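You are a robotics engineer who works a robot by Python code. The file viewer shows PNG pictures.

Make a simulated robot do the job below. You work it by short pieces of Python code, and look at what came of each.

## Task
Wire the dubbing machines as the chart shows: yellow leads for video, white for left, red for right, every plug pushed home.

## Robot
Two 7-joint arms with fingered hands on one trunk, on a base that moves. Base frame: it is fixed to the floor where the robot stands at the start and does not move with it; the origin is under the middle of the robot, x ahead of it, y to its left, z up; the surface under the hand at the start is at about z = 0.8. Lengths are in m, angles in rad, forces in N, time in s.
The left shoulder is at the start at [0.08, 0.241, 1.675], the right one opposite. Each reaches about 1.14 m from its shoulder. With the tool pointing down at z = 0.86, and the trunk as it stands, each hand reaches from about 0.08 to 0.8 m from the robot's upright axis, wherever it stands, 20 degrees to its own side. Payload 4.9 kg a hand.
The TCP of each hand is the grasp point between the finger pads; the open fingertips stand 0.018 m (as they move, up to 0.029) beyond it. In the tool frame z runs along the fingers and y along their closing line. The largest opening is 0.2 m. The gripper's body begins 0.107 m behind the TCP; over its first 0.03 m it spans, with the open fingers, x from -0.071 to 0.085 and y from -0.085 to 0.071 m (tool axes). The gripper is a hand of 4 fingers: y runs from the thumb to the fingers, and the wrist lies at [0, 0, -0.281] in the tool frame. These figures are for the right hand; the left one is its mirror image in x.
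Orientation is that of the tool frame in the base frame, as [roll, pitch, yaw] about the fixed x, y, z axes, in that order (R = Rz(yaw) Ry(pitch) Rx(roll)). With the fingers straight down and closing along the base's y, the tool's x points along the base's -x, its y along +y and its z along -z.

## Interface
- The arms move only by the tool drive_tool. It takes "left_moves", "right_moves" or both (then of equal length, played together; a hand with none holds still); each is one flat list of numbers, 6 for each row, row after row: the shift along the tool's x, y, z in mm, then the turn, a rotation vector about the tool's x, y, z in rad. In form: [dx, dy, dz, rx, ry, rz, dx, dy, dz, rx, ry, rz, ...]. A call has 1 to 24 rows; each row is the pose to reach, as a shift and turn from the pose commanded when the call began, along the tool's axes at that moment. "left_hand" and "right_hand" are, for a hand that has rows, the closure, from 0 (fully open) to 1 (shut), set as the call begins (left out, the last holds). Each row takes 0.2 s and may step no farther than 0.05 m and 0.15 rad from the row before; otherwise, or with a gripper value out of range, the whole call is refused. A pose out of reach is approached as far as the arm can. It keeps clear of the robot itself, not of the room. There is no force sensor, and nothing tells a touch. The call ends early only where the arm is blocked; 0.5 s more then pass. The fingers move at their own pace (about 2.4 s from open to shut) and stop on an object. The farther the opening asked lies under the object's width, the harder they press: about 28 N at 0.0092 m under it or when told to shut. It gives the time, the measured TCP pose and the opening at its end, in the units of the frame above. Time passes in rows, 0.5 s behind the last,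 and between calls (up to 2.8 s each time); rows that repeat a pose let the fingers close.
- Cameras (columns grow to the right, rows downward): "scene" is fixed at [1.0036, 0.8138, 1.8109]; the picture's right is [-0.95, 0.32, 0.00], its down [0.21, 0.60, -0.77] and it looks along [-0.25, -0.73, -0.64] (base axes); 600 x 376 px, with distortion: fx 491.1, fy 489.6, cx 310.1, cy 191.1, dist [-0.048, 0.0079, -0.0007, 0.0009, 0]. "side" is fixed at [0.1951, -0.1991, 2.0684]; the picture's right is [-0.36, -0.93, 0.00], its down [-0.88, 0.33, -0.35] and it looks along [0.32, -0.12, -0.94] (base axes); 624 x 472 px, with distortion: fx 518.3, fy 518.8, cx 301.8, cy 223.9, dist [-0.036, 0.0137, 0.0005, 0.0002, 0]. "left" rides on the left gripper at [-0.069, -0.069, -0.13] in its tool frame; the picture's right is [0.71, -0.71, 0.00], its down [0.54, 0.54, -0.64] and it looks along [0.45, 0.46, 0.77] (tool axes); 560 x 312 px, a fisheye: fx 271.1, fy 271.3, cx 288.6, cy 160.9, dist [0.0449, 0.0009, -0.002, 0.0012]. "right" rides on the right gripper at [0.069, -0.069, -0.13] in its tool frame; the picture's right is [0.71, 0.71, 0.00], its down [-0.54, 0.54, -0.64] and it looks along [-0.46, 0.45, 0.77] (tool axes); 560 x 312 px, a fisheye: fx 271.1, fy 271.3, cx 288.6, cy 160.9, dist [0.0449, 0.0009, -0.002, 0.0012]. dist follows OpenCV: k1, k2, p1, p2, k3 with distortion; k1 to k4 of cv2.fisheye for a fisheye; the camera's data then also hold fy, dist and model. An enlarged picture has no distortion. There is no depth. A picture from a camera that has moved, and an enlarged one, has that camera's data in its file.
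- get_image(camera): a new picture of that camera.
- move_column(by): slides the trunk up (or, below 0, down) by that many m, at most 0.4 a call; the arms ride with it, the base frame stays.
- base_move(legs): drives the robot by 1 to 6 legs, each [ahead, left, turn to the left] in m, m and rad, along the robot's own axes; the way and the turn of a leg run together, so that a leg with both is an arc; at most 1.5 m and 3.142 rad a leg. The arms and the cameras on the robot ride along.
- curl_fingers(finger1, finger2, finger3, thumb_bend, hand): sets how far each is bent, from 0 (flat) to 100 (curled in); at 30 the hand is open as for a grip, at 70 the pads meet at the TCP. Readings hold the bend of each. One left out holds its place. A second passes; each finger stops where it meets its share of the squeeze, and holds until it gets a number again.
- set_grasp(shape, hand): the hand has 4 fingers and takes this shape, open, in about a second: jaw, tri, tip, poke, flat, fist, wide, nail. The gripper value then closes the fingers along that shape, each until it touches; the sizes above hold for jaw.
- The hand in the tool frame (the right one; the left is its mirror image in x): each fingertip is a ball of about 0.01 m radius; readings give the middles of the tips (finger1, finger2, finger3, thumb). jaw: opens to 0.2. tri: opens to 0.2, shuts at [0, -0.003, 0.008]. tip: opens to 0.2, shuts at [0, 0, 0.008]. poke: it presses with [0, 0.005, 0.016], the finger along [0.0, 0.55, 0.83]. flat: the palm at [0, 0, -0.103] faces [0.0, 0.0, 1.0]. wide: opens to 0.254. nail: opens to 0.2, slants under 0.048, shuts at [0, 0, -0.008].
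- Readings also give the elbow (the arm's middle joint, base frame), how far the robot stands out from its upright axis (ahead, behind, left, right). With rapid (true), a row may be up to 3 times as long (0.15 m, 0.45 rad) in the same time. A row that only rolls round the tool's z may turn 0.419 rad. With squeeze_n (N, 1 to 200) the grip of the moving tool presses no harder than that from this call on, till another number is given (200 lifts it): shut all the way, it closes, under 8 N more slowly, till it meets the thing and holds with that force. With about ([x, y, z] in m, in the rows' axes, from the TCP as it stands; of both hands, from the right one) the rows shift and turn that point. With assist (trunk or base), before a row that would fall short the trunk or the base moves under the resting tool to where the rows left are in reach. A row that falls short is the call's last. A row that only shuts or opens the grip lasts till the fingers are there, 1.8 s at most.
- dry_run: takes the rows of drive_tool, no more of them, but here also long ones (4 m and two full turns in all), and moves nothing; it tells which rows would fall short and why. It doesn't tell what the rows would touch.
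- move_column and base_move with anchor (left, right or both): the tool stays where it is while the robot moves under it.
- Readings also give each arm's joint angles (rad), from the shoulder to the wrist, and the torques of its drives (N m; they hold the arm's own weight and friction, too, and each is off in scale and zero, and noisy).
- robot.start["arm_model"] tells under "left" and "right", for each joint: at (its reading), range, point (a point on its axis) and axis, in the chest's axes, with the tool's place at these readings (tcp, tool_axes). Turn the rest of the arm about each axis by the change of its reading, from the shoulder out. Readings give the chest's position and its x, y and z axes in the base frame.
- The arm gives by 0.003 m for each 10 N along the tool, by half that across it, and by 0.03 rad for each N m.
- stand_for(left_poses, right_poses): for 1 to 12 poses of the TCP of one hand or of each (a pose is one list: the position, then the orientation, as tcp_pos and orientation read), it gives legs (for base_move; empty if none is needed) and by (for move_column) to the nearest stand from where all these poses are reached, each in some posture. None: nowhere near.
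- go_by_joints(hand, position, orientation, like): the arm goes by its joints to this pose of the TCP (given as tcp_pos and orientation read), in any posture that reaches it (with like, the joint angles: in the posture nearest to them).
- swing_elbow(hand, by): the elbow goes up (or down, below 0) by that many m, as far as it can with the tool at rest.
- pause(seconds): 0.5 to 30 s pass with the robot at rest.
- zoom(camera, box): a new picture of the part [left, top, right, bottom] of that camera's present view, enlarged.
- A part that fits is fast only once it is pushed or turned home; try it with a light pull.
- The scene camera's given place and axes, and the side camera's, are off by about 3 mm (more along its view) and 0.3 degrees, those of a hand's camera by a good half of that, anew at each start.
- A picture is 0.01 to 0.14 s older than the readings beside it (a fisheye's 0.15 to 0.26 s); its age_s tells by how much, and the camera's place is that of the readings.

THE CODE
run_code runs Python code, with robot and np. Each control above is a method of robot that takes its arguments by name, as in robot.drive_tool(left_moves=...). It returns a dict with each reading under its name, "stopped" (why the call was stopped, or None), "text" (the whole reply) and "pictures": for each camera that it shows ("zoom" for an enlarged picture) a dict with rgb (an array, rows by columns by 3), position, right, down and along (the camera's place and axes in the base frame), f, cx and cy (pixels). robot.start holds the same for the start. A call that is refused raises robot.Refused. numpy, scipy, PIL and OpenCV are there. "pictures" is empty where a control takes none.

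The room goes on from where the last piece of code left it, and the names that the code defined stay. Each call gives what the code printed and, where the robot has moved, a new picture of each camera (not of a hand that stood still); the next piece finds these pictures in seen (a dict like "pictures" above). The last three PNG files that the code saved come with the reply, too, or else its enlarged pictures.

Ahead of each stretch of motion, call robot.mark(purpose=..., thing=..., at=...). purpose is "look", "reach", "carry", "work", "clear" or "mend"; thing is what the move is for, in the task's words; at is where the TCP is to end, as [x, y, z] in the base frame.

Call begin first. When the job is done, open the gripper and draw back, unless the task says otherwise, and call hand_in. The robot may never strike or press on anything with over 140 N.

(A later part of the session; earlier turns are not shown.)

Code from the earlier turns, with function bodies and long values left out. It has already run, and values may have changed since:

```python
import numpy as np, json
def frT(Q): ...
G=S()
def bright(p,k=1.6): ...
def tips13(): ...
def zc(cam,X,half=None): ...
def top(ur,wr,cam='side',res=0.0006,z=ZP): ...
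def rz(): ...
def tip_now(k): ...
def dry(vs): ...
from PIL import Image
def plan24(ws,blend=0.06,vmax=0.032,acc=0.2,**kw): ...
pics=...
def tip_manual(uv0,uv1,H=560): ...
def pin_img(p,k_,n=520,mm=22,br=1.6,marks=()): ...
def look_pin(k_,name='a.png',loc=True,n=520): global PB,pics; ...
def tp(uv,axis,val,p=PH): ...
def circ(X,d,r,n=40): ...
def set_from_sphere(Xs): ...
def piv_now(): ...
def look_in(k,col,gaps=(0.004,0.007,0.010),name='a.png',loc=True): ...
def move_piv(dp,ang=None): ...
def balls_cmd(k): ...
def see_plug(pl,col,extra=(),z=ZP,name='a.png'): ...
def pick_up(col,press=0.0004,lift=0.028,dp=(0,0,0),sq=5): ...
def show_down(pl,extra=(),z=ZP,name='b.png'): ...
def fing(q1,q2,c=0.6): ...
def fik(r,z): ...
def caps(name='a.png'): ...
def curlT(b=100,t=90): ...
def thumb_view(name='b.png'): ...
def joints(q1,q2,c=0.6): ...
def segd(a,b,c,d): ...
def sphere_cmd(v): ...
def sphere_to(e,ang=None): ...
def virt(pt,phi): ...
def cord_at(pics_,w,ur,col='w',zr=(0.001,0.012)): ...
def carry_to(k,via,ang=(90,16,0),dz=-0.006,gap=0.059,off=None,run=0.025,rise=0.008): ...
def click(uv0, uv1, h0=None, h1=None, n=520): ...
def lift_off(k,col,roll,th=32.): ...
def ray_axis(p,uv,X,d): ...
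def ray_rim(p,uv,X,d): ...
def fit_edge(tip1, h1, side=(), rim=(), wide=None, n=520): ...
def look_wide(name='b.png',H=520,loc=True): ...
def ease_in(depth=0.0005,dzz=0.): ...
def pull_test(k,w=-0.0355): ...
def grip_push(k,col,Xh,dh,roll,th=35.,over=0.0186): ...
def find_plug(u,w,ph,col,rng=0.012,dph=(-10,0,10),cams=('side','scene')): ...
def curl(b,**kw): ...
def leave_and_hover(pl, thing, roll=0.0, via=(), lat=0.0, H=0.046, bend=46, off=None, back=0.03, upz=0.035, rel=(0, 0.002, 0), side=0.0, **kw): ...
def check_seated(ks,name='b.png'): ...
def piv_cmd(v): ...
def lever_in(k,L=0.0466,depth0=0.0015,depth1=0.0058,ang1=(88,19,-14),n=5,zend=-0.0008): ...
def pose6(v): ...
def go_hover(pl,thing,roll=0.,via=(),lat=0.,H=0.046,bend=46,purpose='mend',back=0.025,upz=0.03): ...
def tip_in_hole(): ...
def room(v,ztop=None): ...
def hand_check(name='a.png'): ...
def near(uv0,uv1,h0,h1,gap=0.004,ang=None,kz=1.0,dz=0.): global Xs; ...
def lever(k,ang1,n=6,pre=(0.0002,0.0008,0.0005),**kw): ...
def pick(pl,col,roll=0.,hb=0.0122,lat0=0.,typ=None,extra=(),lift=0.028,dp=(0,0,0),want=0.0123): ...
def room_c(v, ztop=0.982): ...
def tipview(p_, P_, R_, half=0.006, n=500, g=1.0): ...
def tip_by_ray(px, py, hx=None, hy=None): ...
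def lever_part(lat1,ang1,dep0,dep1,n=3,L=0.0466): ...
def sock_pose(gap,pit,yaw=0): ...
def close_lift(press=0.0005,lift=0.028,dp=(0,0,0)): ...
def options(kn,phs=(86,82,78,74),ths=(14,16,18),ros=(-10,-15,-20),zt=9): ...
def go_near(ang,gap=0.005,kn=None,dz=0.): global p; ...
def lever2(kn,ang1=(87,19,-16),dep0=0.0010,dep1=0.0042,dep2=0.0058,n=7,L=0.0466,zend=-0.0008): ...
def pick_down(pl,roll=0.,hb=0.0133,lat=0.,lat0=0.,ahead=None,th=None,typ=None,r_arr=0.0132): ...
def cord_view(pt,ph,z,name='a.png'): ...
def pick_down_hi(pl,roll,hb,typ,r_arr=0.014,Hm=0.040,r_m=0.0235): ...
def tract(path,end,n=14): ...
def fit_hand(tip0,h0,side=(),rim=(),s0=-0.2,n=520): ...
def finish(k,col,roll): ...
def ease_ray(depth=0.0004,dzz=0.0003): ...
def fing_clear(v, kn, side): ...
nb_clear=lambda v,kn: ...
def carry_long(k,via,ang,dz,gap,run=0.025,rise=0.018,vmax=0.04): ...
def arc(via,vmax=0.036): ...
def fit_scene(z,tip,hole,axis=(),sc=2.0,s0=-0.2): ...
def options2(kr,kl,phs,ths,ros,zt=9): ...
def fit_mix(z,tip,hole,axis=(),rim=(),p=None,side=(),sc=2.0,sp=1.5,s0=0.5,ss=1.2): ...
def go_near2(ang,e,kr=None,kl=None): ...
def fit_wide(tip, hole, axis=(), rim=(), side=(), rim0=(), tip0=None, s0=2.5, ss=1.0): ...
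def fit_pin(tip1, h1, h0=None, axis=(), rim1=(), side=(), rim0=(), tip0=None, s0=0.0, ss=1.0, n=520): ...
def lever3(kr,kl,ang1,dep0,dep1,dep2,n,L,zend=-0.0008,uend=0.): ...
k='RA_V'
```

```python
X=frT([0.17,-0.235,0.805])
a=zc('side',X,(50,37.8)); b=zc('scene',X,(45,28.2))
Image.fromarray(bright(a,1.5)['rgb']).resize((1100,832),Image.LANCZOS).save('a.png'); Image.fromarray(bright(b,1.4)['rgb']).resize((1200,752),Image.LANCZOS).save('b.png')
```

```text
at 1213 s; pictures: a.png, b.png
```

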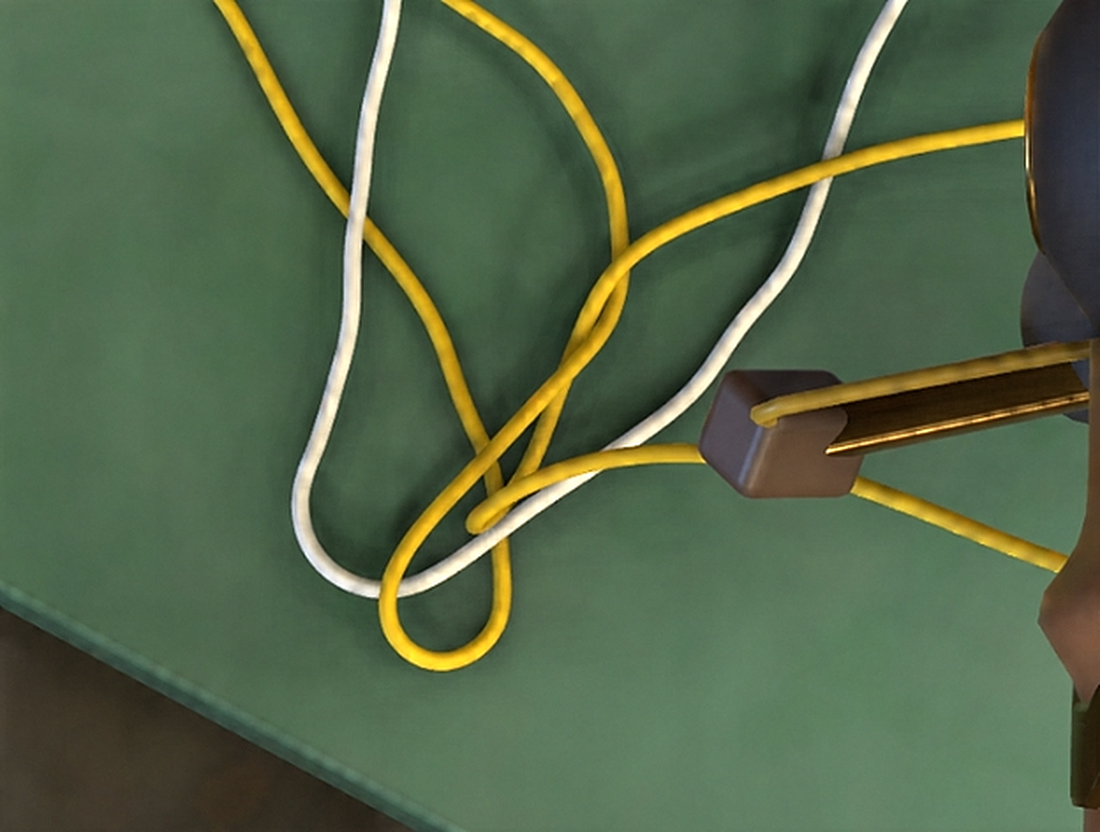

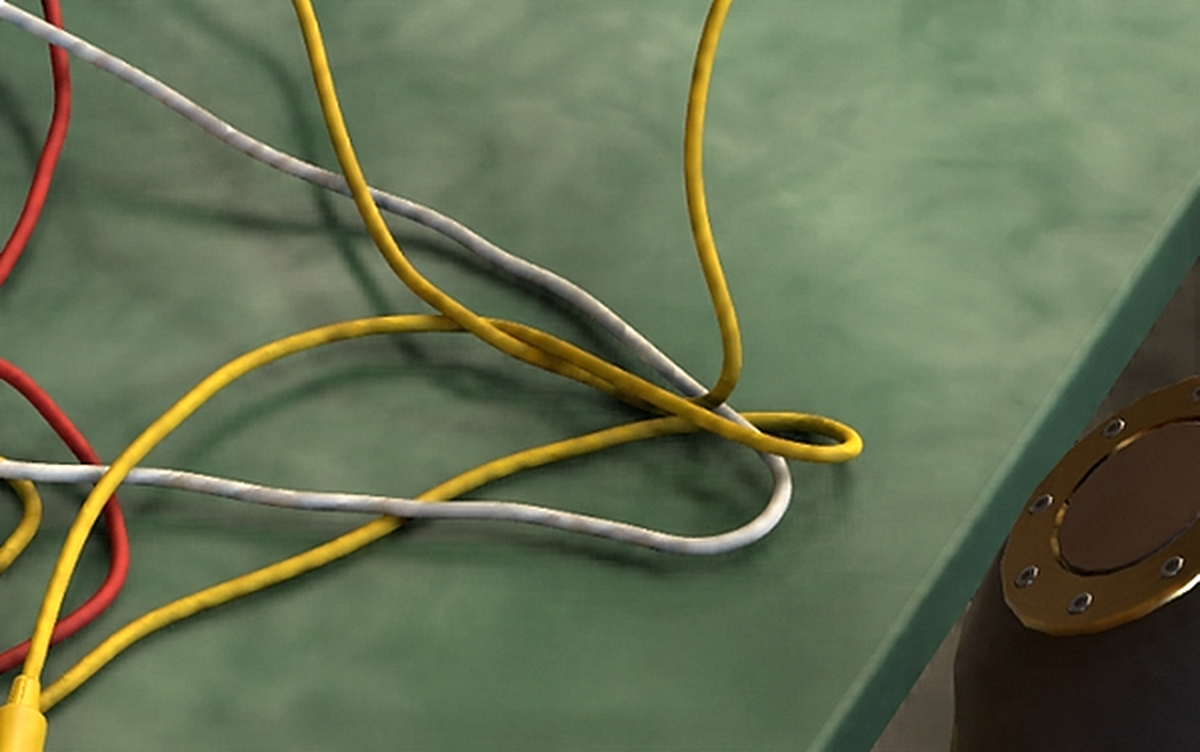

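```python
arc([[0.48,-0.22,0.945,76,10,-6],[0.62,-0.22,0.93,70,12,-8]],vmax=0.03)
top((-0.3,0.8),(-0.36,0.02),cam='scene',res=0.0009).save('a.png')
top((-0.3,0.8),(-0.36,0.02),cam='side',res=0.0009).save('b.png')
```

```text
14 rows
every row is in reach
t 1215.9  | cmd [ 0.62 -0.22  0.93] [70. 12. -8.] | m-c [ 3.  -1.4 -0.8] | r,z,x,y [10.5 -9.6  0.5  0.6] | F [ 0.7  0.2 -0.1]
([0.011, 0.0008, -0.0099], [-0.0099, 0.0003, -0.0094]) [-0.112, -0.902, 1.393, 1.984, 0.717, -1.503, 0.145]
at 1216 s; pictures: scene, right, side, a.png, b.png
```

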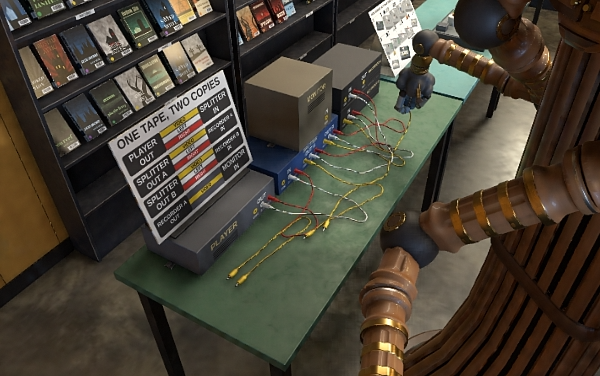

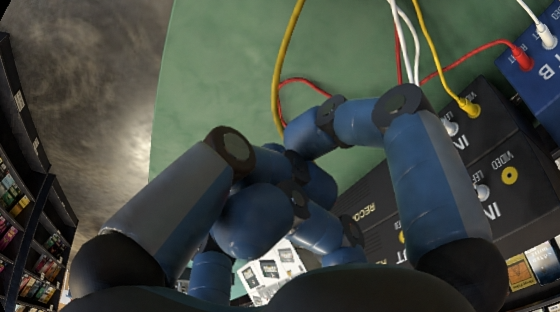

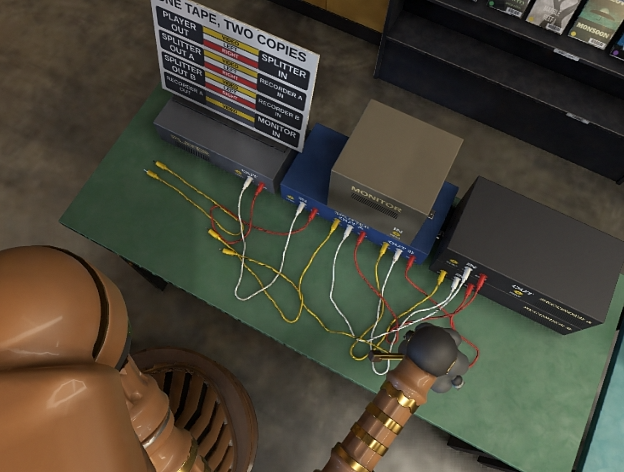

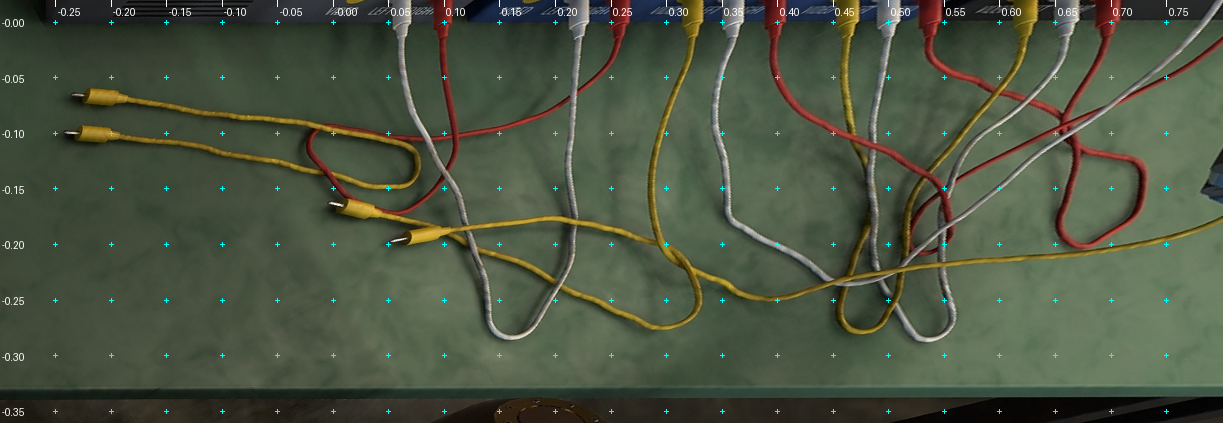

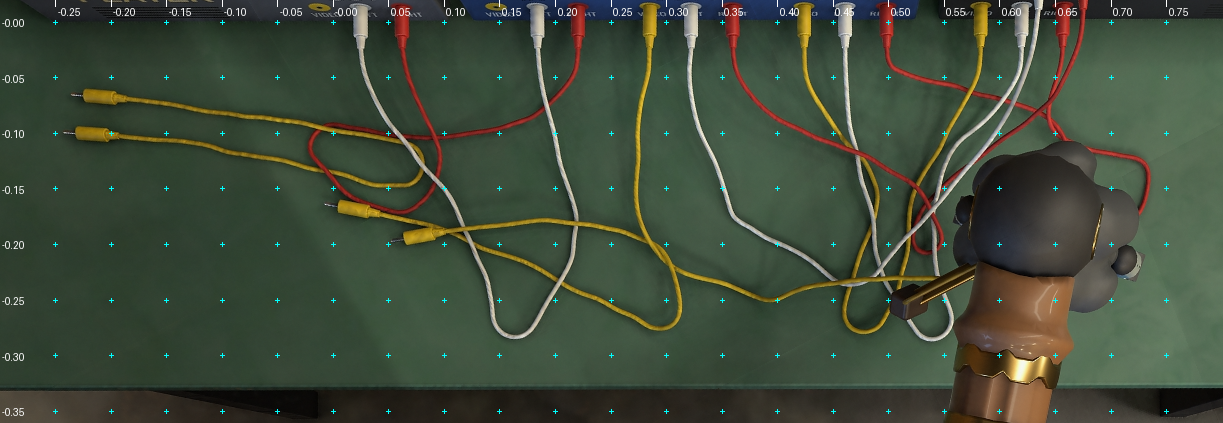

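```python
arc([[0.725,-0.235,0.925,68,12,-8]],vmax=0.025)
top((-0.1,0.6),(-0.36,0.02),cam='scene',res=0.0006).save('a.png')
top((-0.1,0.6),(-0.36,0.02),cam='side',res=0.0006).save('b.png')
```

```text
9 rows
every row is in reach
t 1218.0  | cmd [ 0.725 -0.235  0.925] [68. 12. -8.] | m-c [ 2.9 -2.3 -0.3] | r,z,x,y [10.5 -9.6  0.5  0.6] | F [ 1.  -0.2 -0.1]
([0.011, 0.0008, -0.0099], [-0.0099, 0.0003, -0.0094]) [-0.178, -0.908, 1.559, 1.735, 0.78, -1.442, -0.035]
at 1218 s; pictures: scene, right, side, a.png, b.png
```

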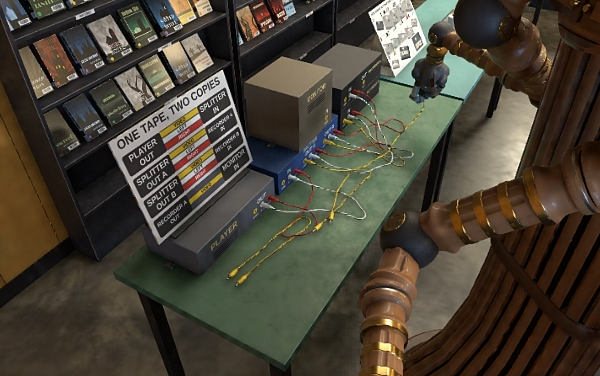

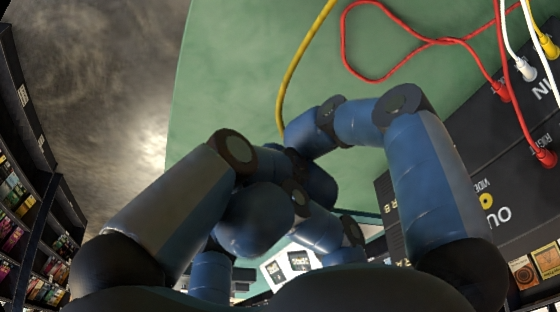

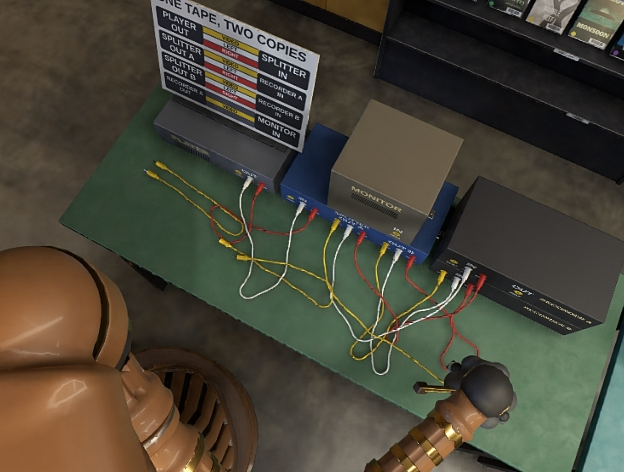

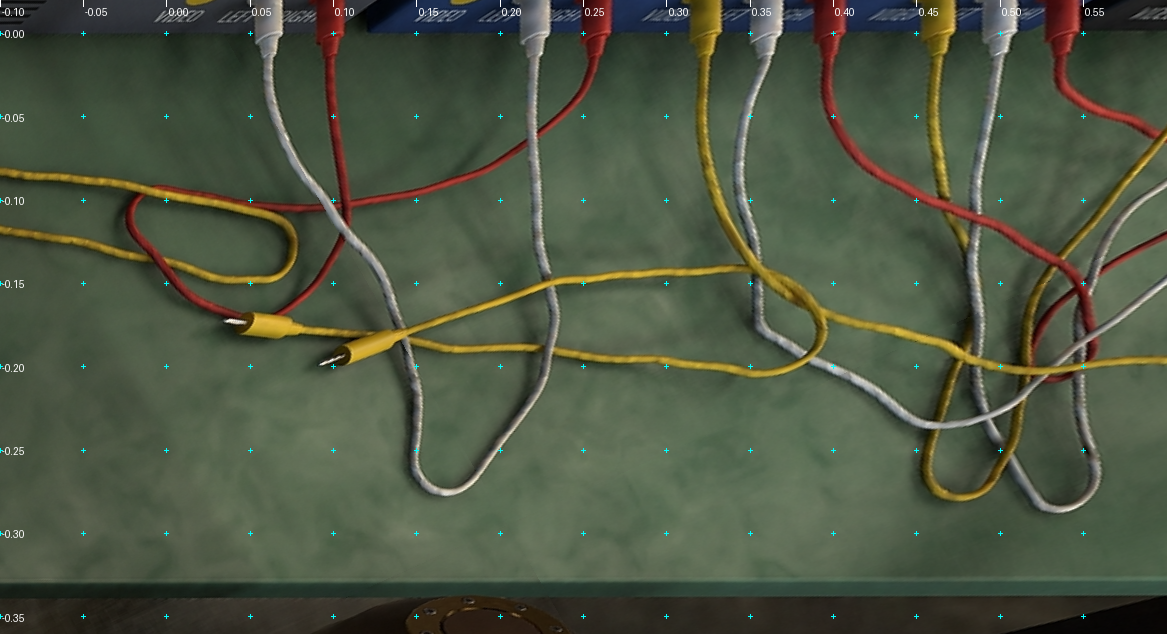

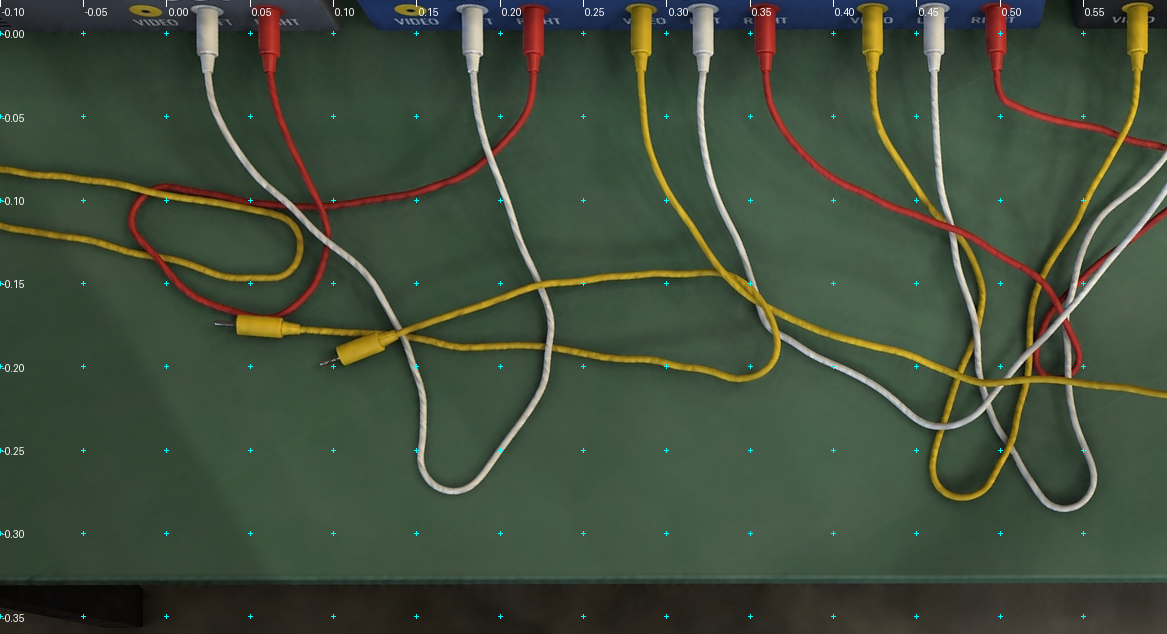

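```python
carry_to(k,[[0.62,-0.17,0.95,80,14,-12]],ang=(84,14,-14),dz=-0.008,gap=0.064,run=0.02,rise=0.018)
look_wide(); look_pin(k,loc=False); tip_now(k); G.xm=rz()[2]; G.zp=rz()[1]+0.0075
```

```text
13 rows
every row is in reach
t 1221.1  | cmd [ 0.576  -0.0572  0.9174] [ 84.  14. -14.] | m-c [ 4.2 -0.4 -1.3] | r,z,x,y [ 9.8 -9.5 -0.2  0. ] | F [ 0.6  0.6 -1. ]
([0.0096, -0.0002, -0.0097], [-0.0099, 0.0003, -0.0094]) [-0.49, -0.84, 1.492, 1.841, 0.578, -1.47, 0.094]
locate ['RA_V'] true-meas [ 0.3 -0.3 -0.1] true-cmd [ 4.5 -0.7 -1.4] [-0.2   0.18 -0.04] res mm 0.03
tip-socket mm [  2.6 -16.5   5.1] [87.8 15.7]
at 1222 s; pictures: scene, right, side, b.png, a.png
```

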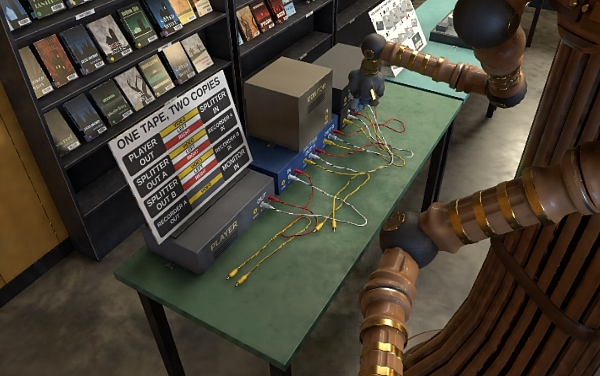

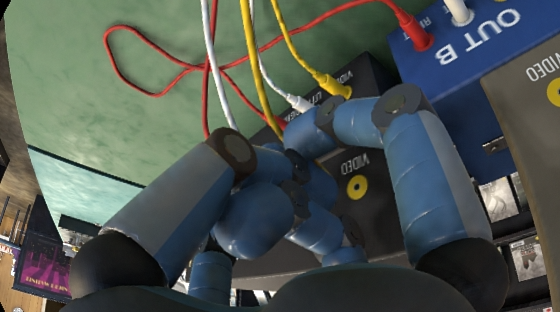

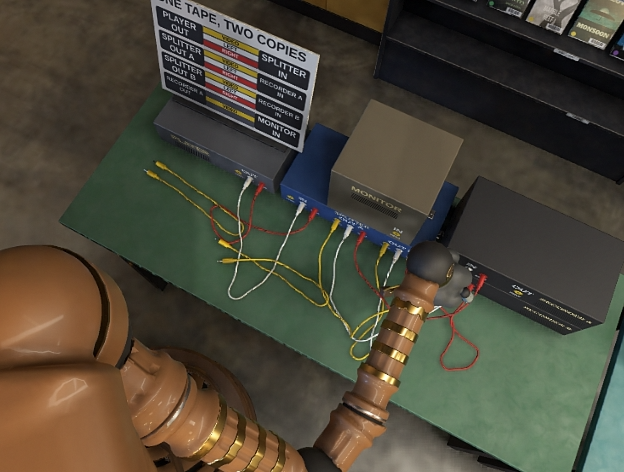

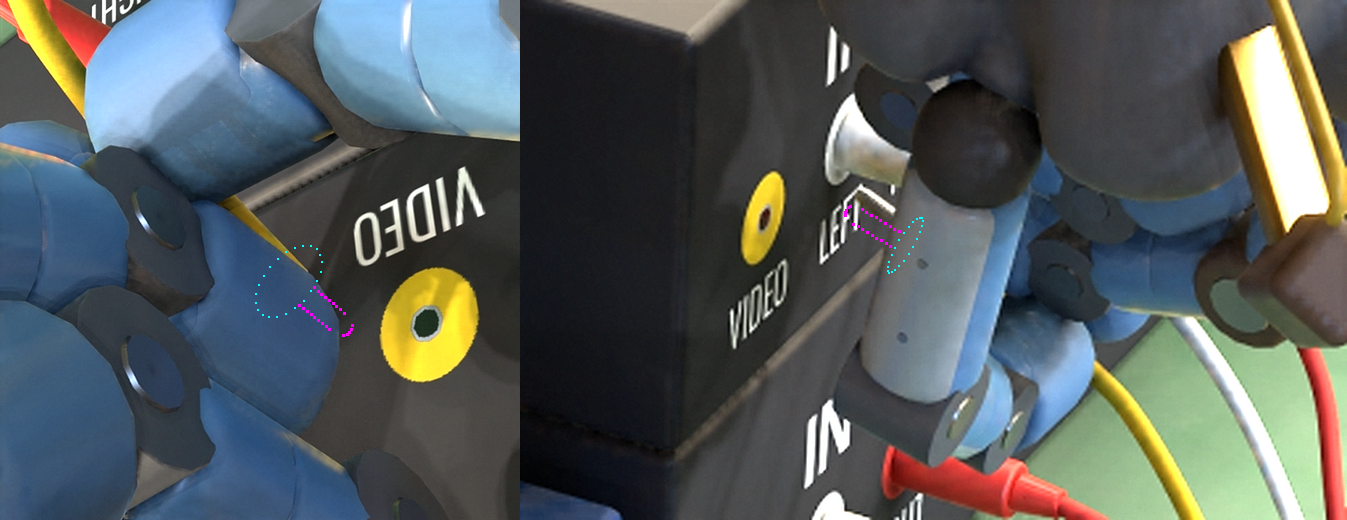

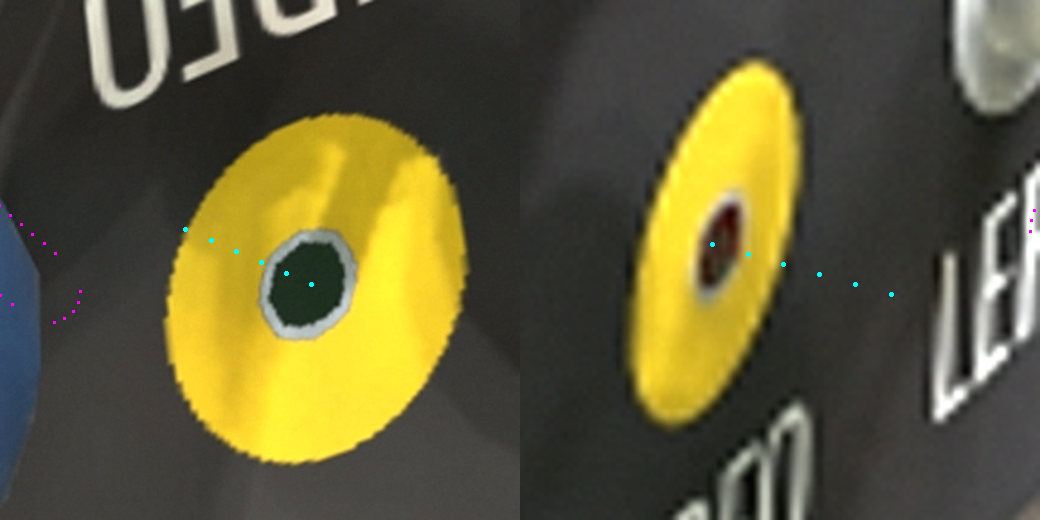

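```python
I=Image.open('b.png'); I.crop((800,140,940,280)).resize((840,840),Image.LANCZOS).save('c.png'); I.crop((200,170,360,330)).resize((800,800),Image.LANCZOS).save('d.png')
```

```text
at 1222 s; pictures: c.png, d.png
```

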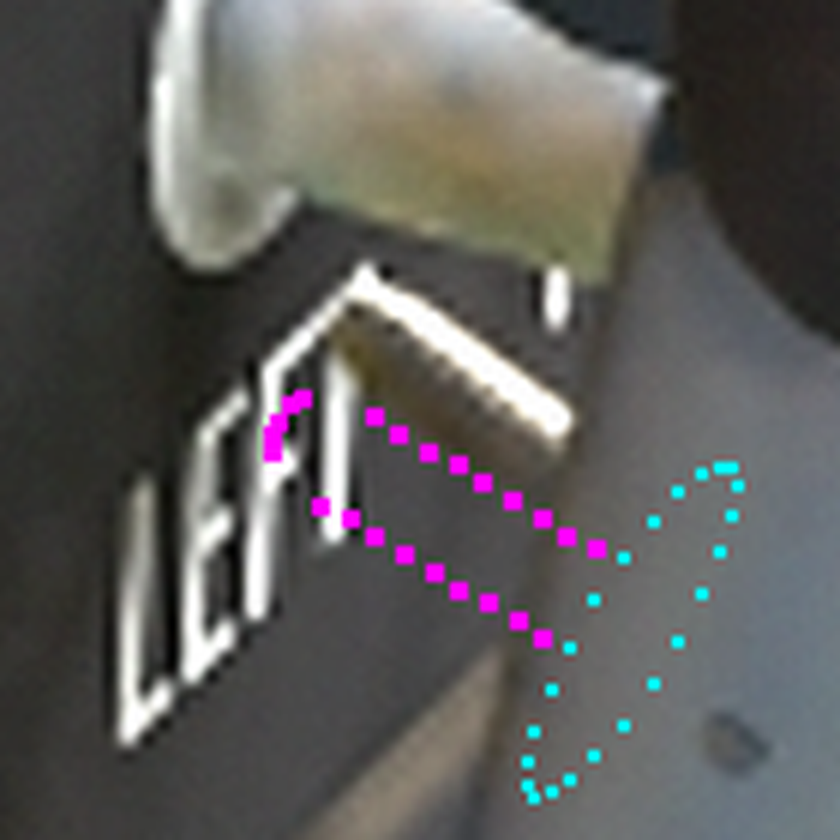

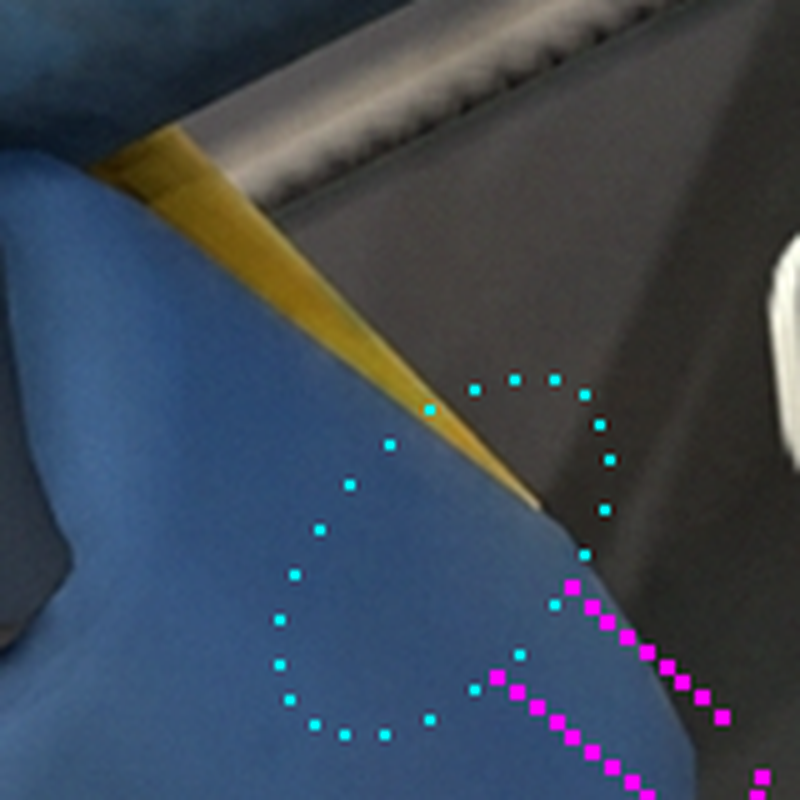

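```python
fit_wide((862,194.2),(764.5,218),axis=[(876.7,204.7),(889.2,213.3)],side=[(237,197),(270,233),(304,268)],s0=0.5,ss=1.2)
options2('RA_L',None,(76,80,84),(10,14),(-8,-12),0.984)
look_wide(loc=False)
```

```text
fit [ 1.3  3.9 -4.2  0.2  0.2] res [ 0.2  0.   0.1  0.   0.7 -0.3 -0.3] sphere-socket [  6.1 -17.7   7.2] world [84.1 18.6] pivot [  1.6 -62.7  -7.8]
76 10 -8 entry 21.8 [73.5 14.5] R [34.5 26. ] L  room [  0.8 115.9] 2.6
76 10 -12 entry 21.1 [74.6 14.7] R [35.4 27.2] L  room [ -1. 113.] 1.4
76 14 -8 entry 24.2 [74.1 18.5] R [33.8 24.9] L  room [  4.2 111.9] 6.6
76 14 -12 entry 23.5 [75.4 18.6] R [34.4 25.8] L  room [  3.2 109. ] 5.4
80 10 -8 entry 19.0 [77.5 14.5] R [31.5 22.6] L  room [  1.9 115.9] 3.7
80 10 -12 entry 18.5 [78.6 14.7] R [32.4 23.9] L  room [  0.9 113. ] 2.7
80 14 -8 entry 21.9 [78.1 18.5] R [30.8 21.4] L  room [  5.9 111.9] 7.7
80 14 -12 entry 21.3 [79.4 18.6] R [31.4 22.4] L  room [  5.2 109. ] 6.9
84 10 -8 entry 16.8 [81.5 14.5] R [28.7 19.4] L  room [  3.4 115.9] 4.7
84 10 -12 entry 16.4 [82.6 14.7] R [29.6 20.8] L  room [  2.9 113. ] 4.0
84 14 -8 entry 20.1 [82.1 18.5] R [27.9 18.1] L  room [  7.6 111.9] 8.7
84 14 -12 entry 19.7 [83.4 18.6] R [28.5 19.1] L  room [  7.2 109. ] 8.2
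at 1222 s; pictures: b.png
```

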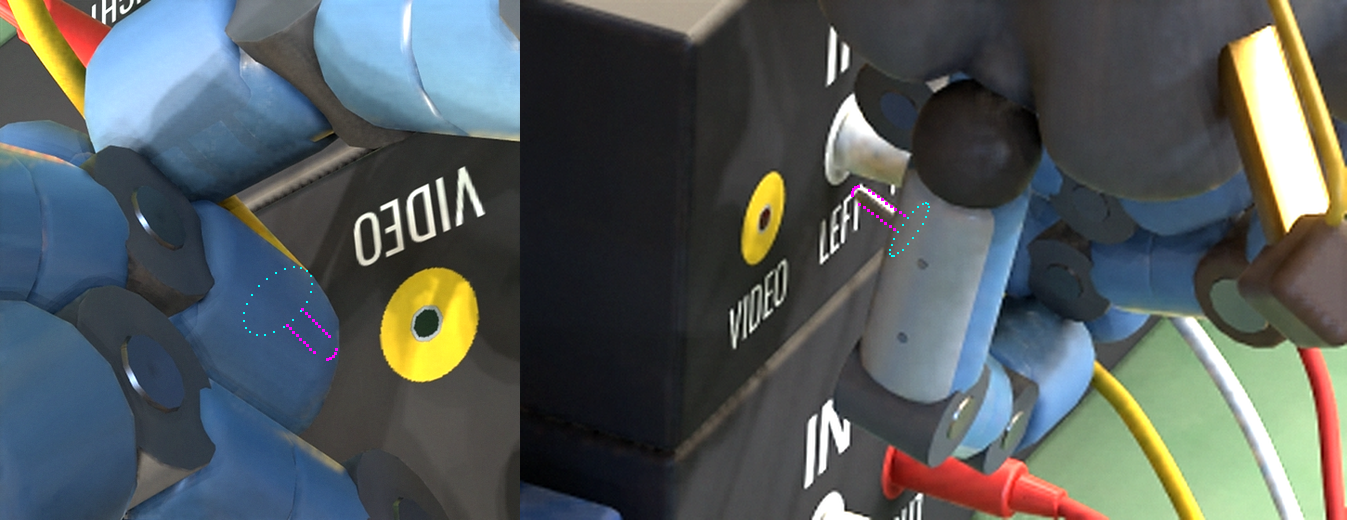

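```python
go_near((86,13,-13),gap=0.005,kn='RA_L')
```

```text
[34.4, 32.0, 28.2, 25.2, 23.4, 22.8]
room [ 12.4 109.3]
t 1222.9  | cmd [ 0.5709 -0.0449  0.911 ] [ 86.  13. -13.] | m-c [ 2.7 -1.5 -1.2] | r,z,x,y [ 9.8 -9.5 -0.2  0. ] | F [ 0.7  0.3 -0.2]
([0.0096, -0.0002, -0.0097], [-0.0099, 0.0003, -0.0094])
locate ['RA_V'] true-meas [ 1.4 -0.4  1.4] true-cmd [ 4.1 -1.9  0.2] [-0.16  0.4  -0.29] res mm 0.13
tip-socket mm [-0.4 -4.8  2.3] [85.7 17.8]
at 1223 s; pictures: scene, right, side, b.png, a.png
```

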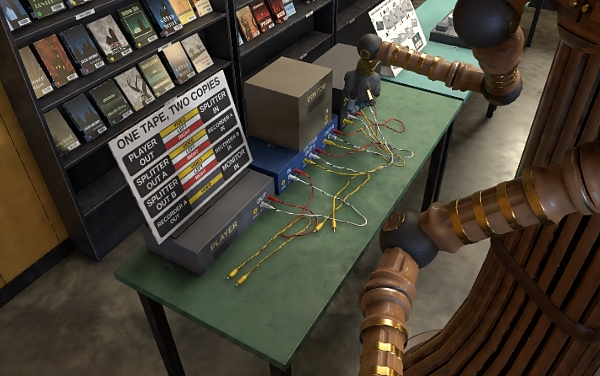

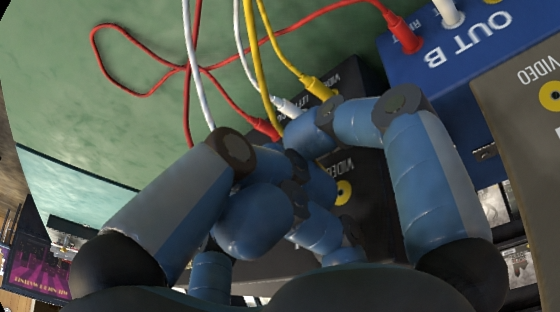

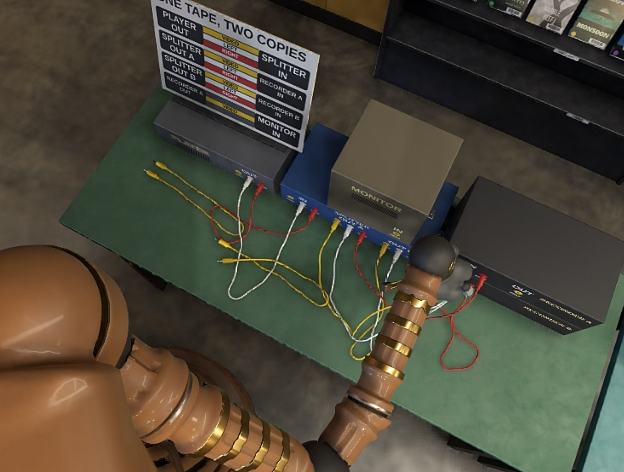

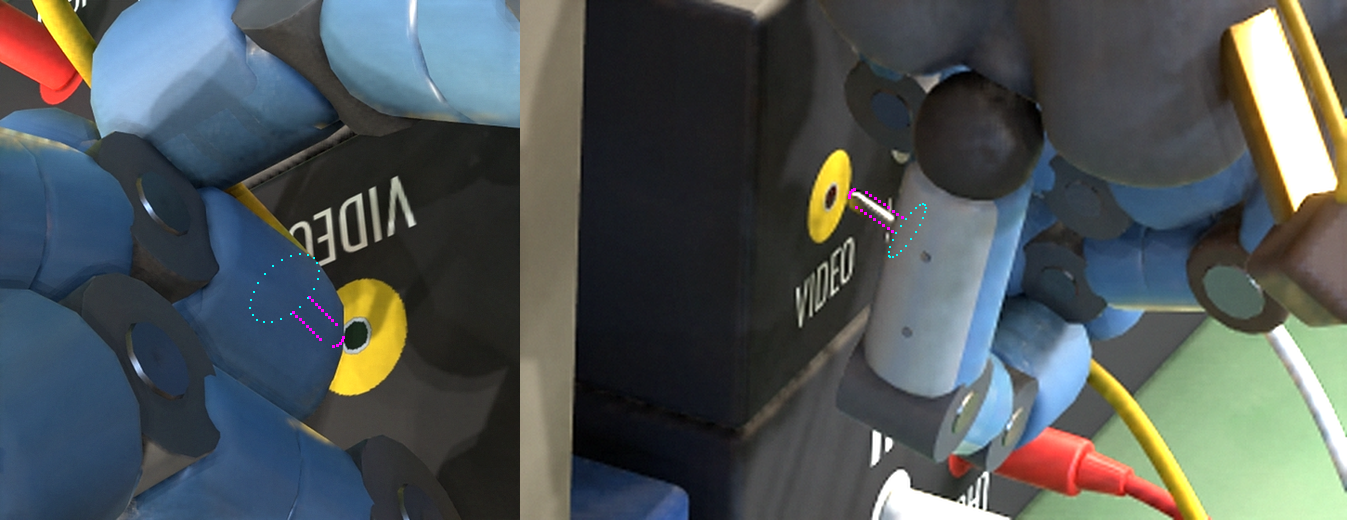

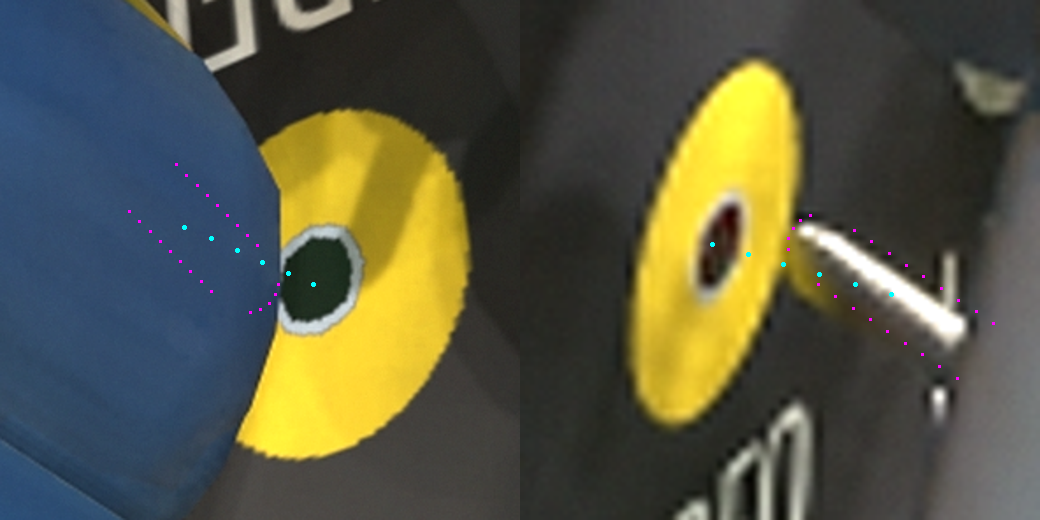

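```python
def fit_pw(tip1,h1,axis=(),rim=(),side=(),s0=0.5,ss=1.2):
    c=lambda a:(np.array(a,float)-[520,0])/PB[1][1]+np.array(PB[1][0][:2])
    fit_mix(pics[1],c(tip1),c(h1),axis=[c(a) for a in axis],rim=[c(a) for a in rim],p=G.wide[0],side=side,sc=1.0,sp=520/G.wide[0]['rgb'].shape[0],s0=s0,ss=ss)
I=Image.open('b.png'); I.crop((200,160,360,320)).resize((800,800),Image.LANCZOS).save('d.png')
fit_pw((816,262),(720,247),axis=[(880,302),(940,338)],side=[(243,184),(274,217),(304,249)])
print(np.round(G.e_s*1000,1))
```

```text
[ 2.1  1.3 -5.   0.2  0.1] 1.77 [ 0.4 -0.2  0.1  0.3  0.7 -0.  -0.8] [ 0.8 -5.   0.2] [84.2 15.4]
[ 2.1  1.3 -5.   0.2  0.1] 1.77 [ 0.4 -0.2  0.1  0.3  0.7 -0.  -0.8] [ 0.8 -5.   0.2] [84.2 15.4]
[ 2.1  1.3 -5.   0.2  0.1] 1.77 [ 0.4 -0.2  0.1  0.3  0.7 -0.  -0.8] [ 0.8 -5.   0.2] [84.2 15.4]
[ 0.8 -5.   0.2]
at 1223 s; pictures: d.png
```

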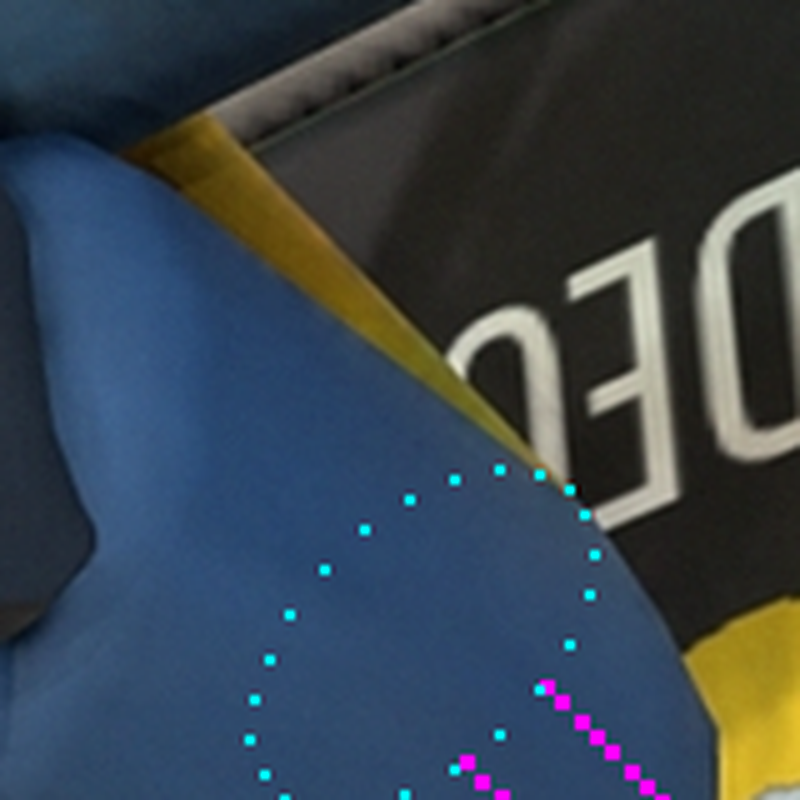

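```python
fit_pw((816,262),(720,247),axis=[(880,302),(940,338)],side=[(244.4,184.4),(276,218),(308,252.4)])
if abs(G.e_s[0])<0.002 and abs(G.e_s[2])<0.002:
    ease_in(0.0004,dzz=0.0001); print(tips13()); look_wide(); look_pin(k,loc=False); print(np.round(piv_now()*1000,1))
```

```text
[ 2.1  1.6 -4.9  0.2  0.2] 1.89 [ 0.4 -0.2  0.1  0.4  0.8  0.1 -0.8] [ 0.6 -5.1  0.4] [84.4 15.7]
[ 2.1  1.6 -4.9  0.2  0.2] 1.89 [ 0.4 -0.2  0.1  0.4  0.8  0.1 -0.8] [ 0.6 -5.1  0.4] [84.4 15.7]
[ 2.1  1.6 -4.9  0.2  0.2] 1.89 [ 0.4 -0.2  0.1  0.4  0.8  0.1 -0.8] [ 0.6 -5.1  0.4] [84.4 15.7]
t 1224.0  | cmd [ 0.5703 -0.0394  0.9107] [ 86.  13. -13.] | m-c [ 3.  -1.  -0.6] | r,z,x,y [ 9.8 -9.5 -0.2  0. ] | F [0.4 0.2 0.2]
([0.0096, -0.0002, -0.0097], [-0.0099, 0.0003, -0.0094])
locate ['RA_V'] true-meas [ 0.5 -0.5 -0.2] true-cmd [ 3.5 -1.5 -0.8] [-0.14  0.38 -0.29] res mm 0.05
[ -5.  -45.7 -13.9]
at 1224 s; pictures: scene, right, side, b.png, a.png
```

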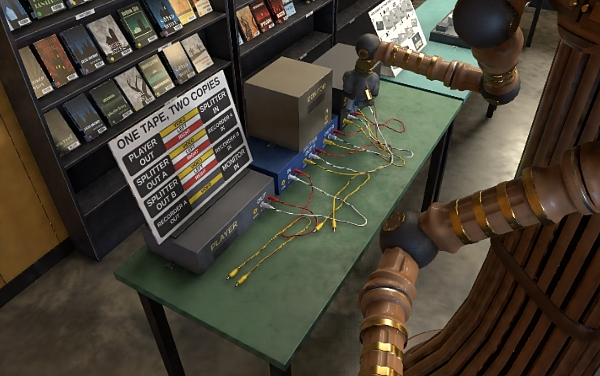

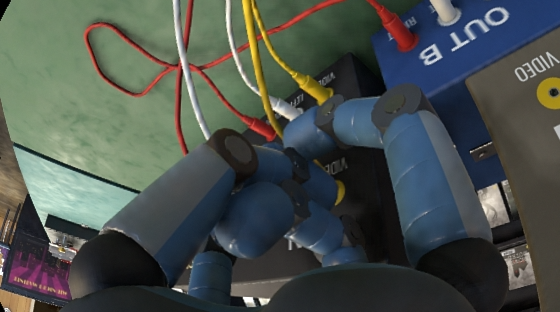

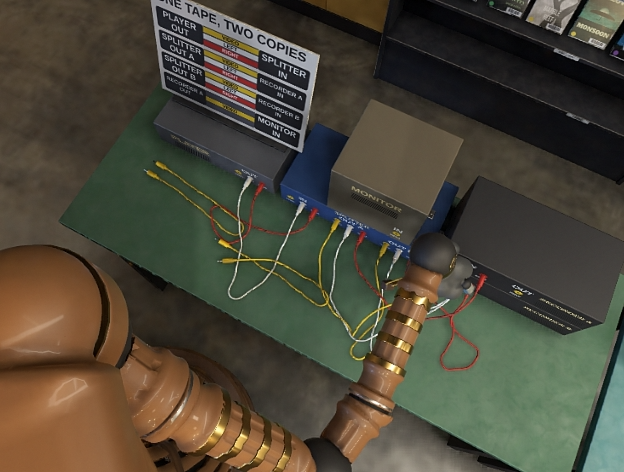

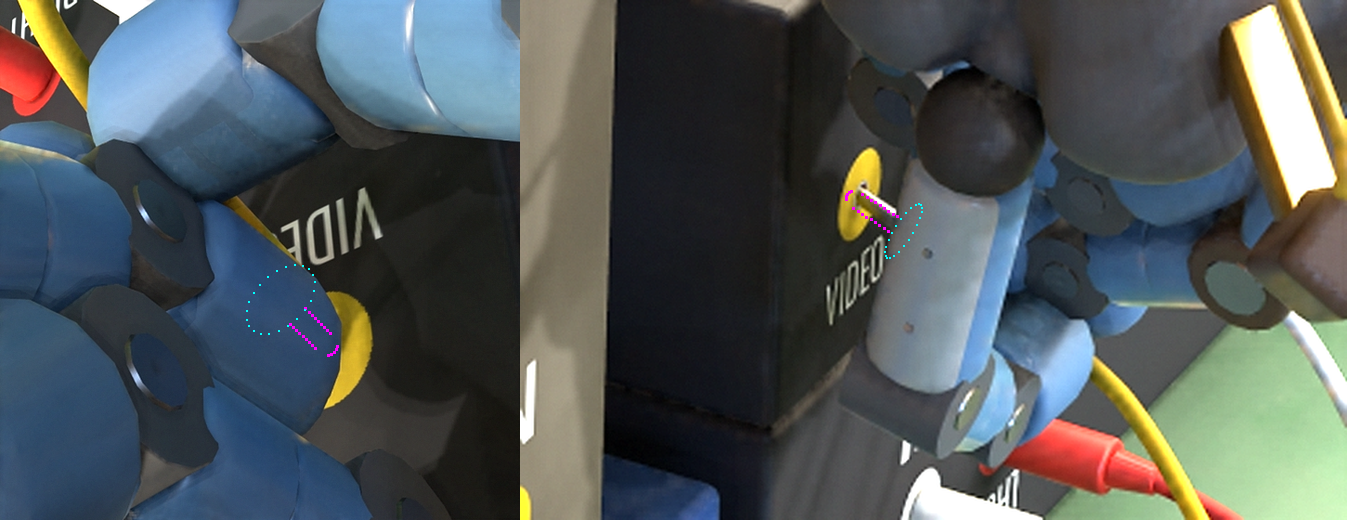

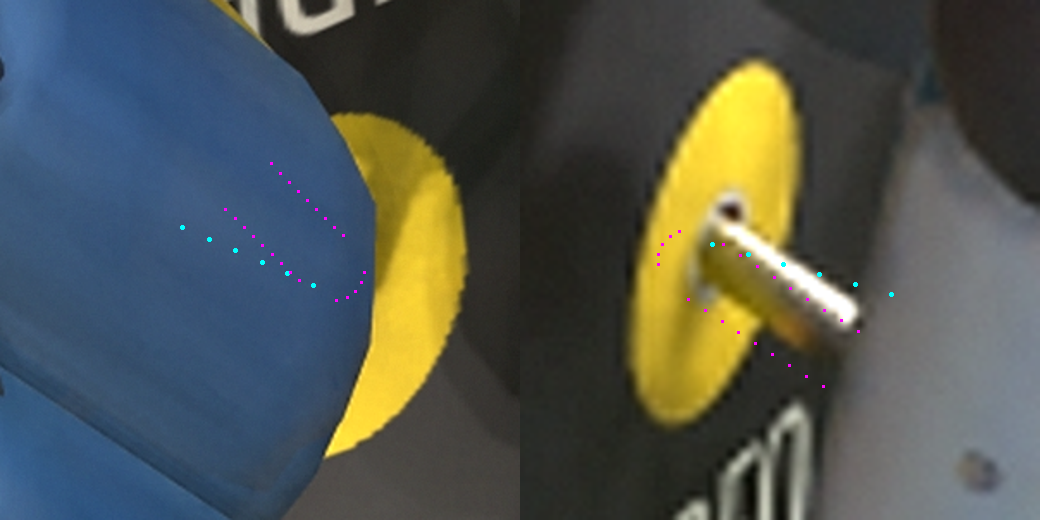

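```python
lever2('RA_L',n=6,dep0=0.0006,dep1=0.0042,dep2=0.006); look_wide(loc=False)
```

```text
pivot [ -5.  -45.7 -13.9] depth now -1.5
[(18.6, 5.7), (20.0, 6.9), (21.6, 8.5), (23.1, 9.6), (24.3, 10.8), (25.0, 11.8), (25.5, 12.6), (25.1, 11.7), (24.8, 10.8)]
t 1226.1  | cmd [ 0.5754 -0.0341  0.9239] [ 87.  19. -16.] | m-c [ 4.  -1.7 -1.4] | r,z,x,y [10.8 -8.6  0.6 -0.6] | F [0.7 2.7 0.1]
([0.0114, -0.0006, -0.0084], [-0.0102, -0.0006, -0.0088])
locate ['RA_V'] true-meas [ 0.3 -0.1  0.3] true-cmd [ 4.3 -1.8 -1. ] [-0.17  0.   -0.04] res mm 0.04
pivot [  0.8 -40.9  -1. ]
at 1226 s; pictures: scene, right, side, a.png, b.png
```

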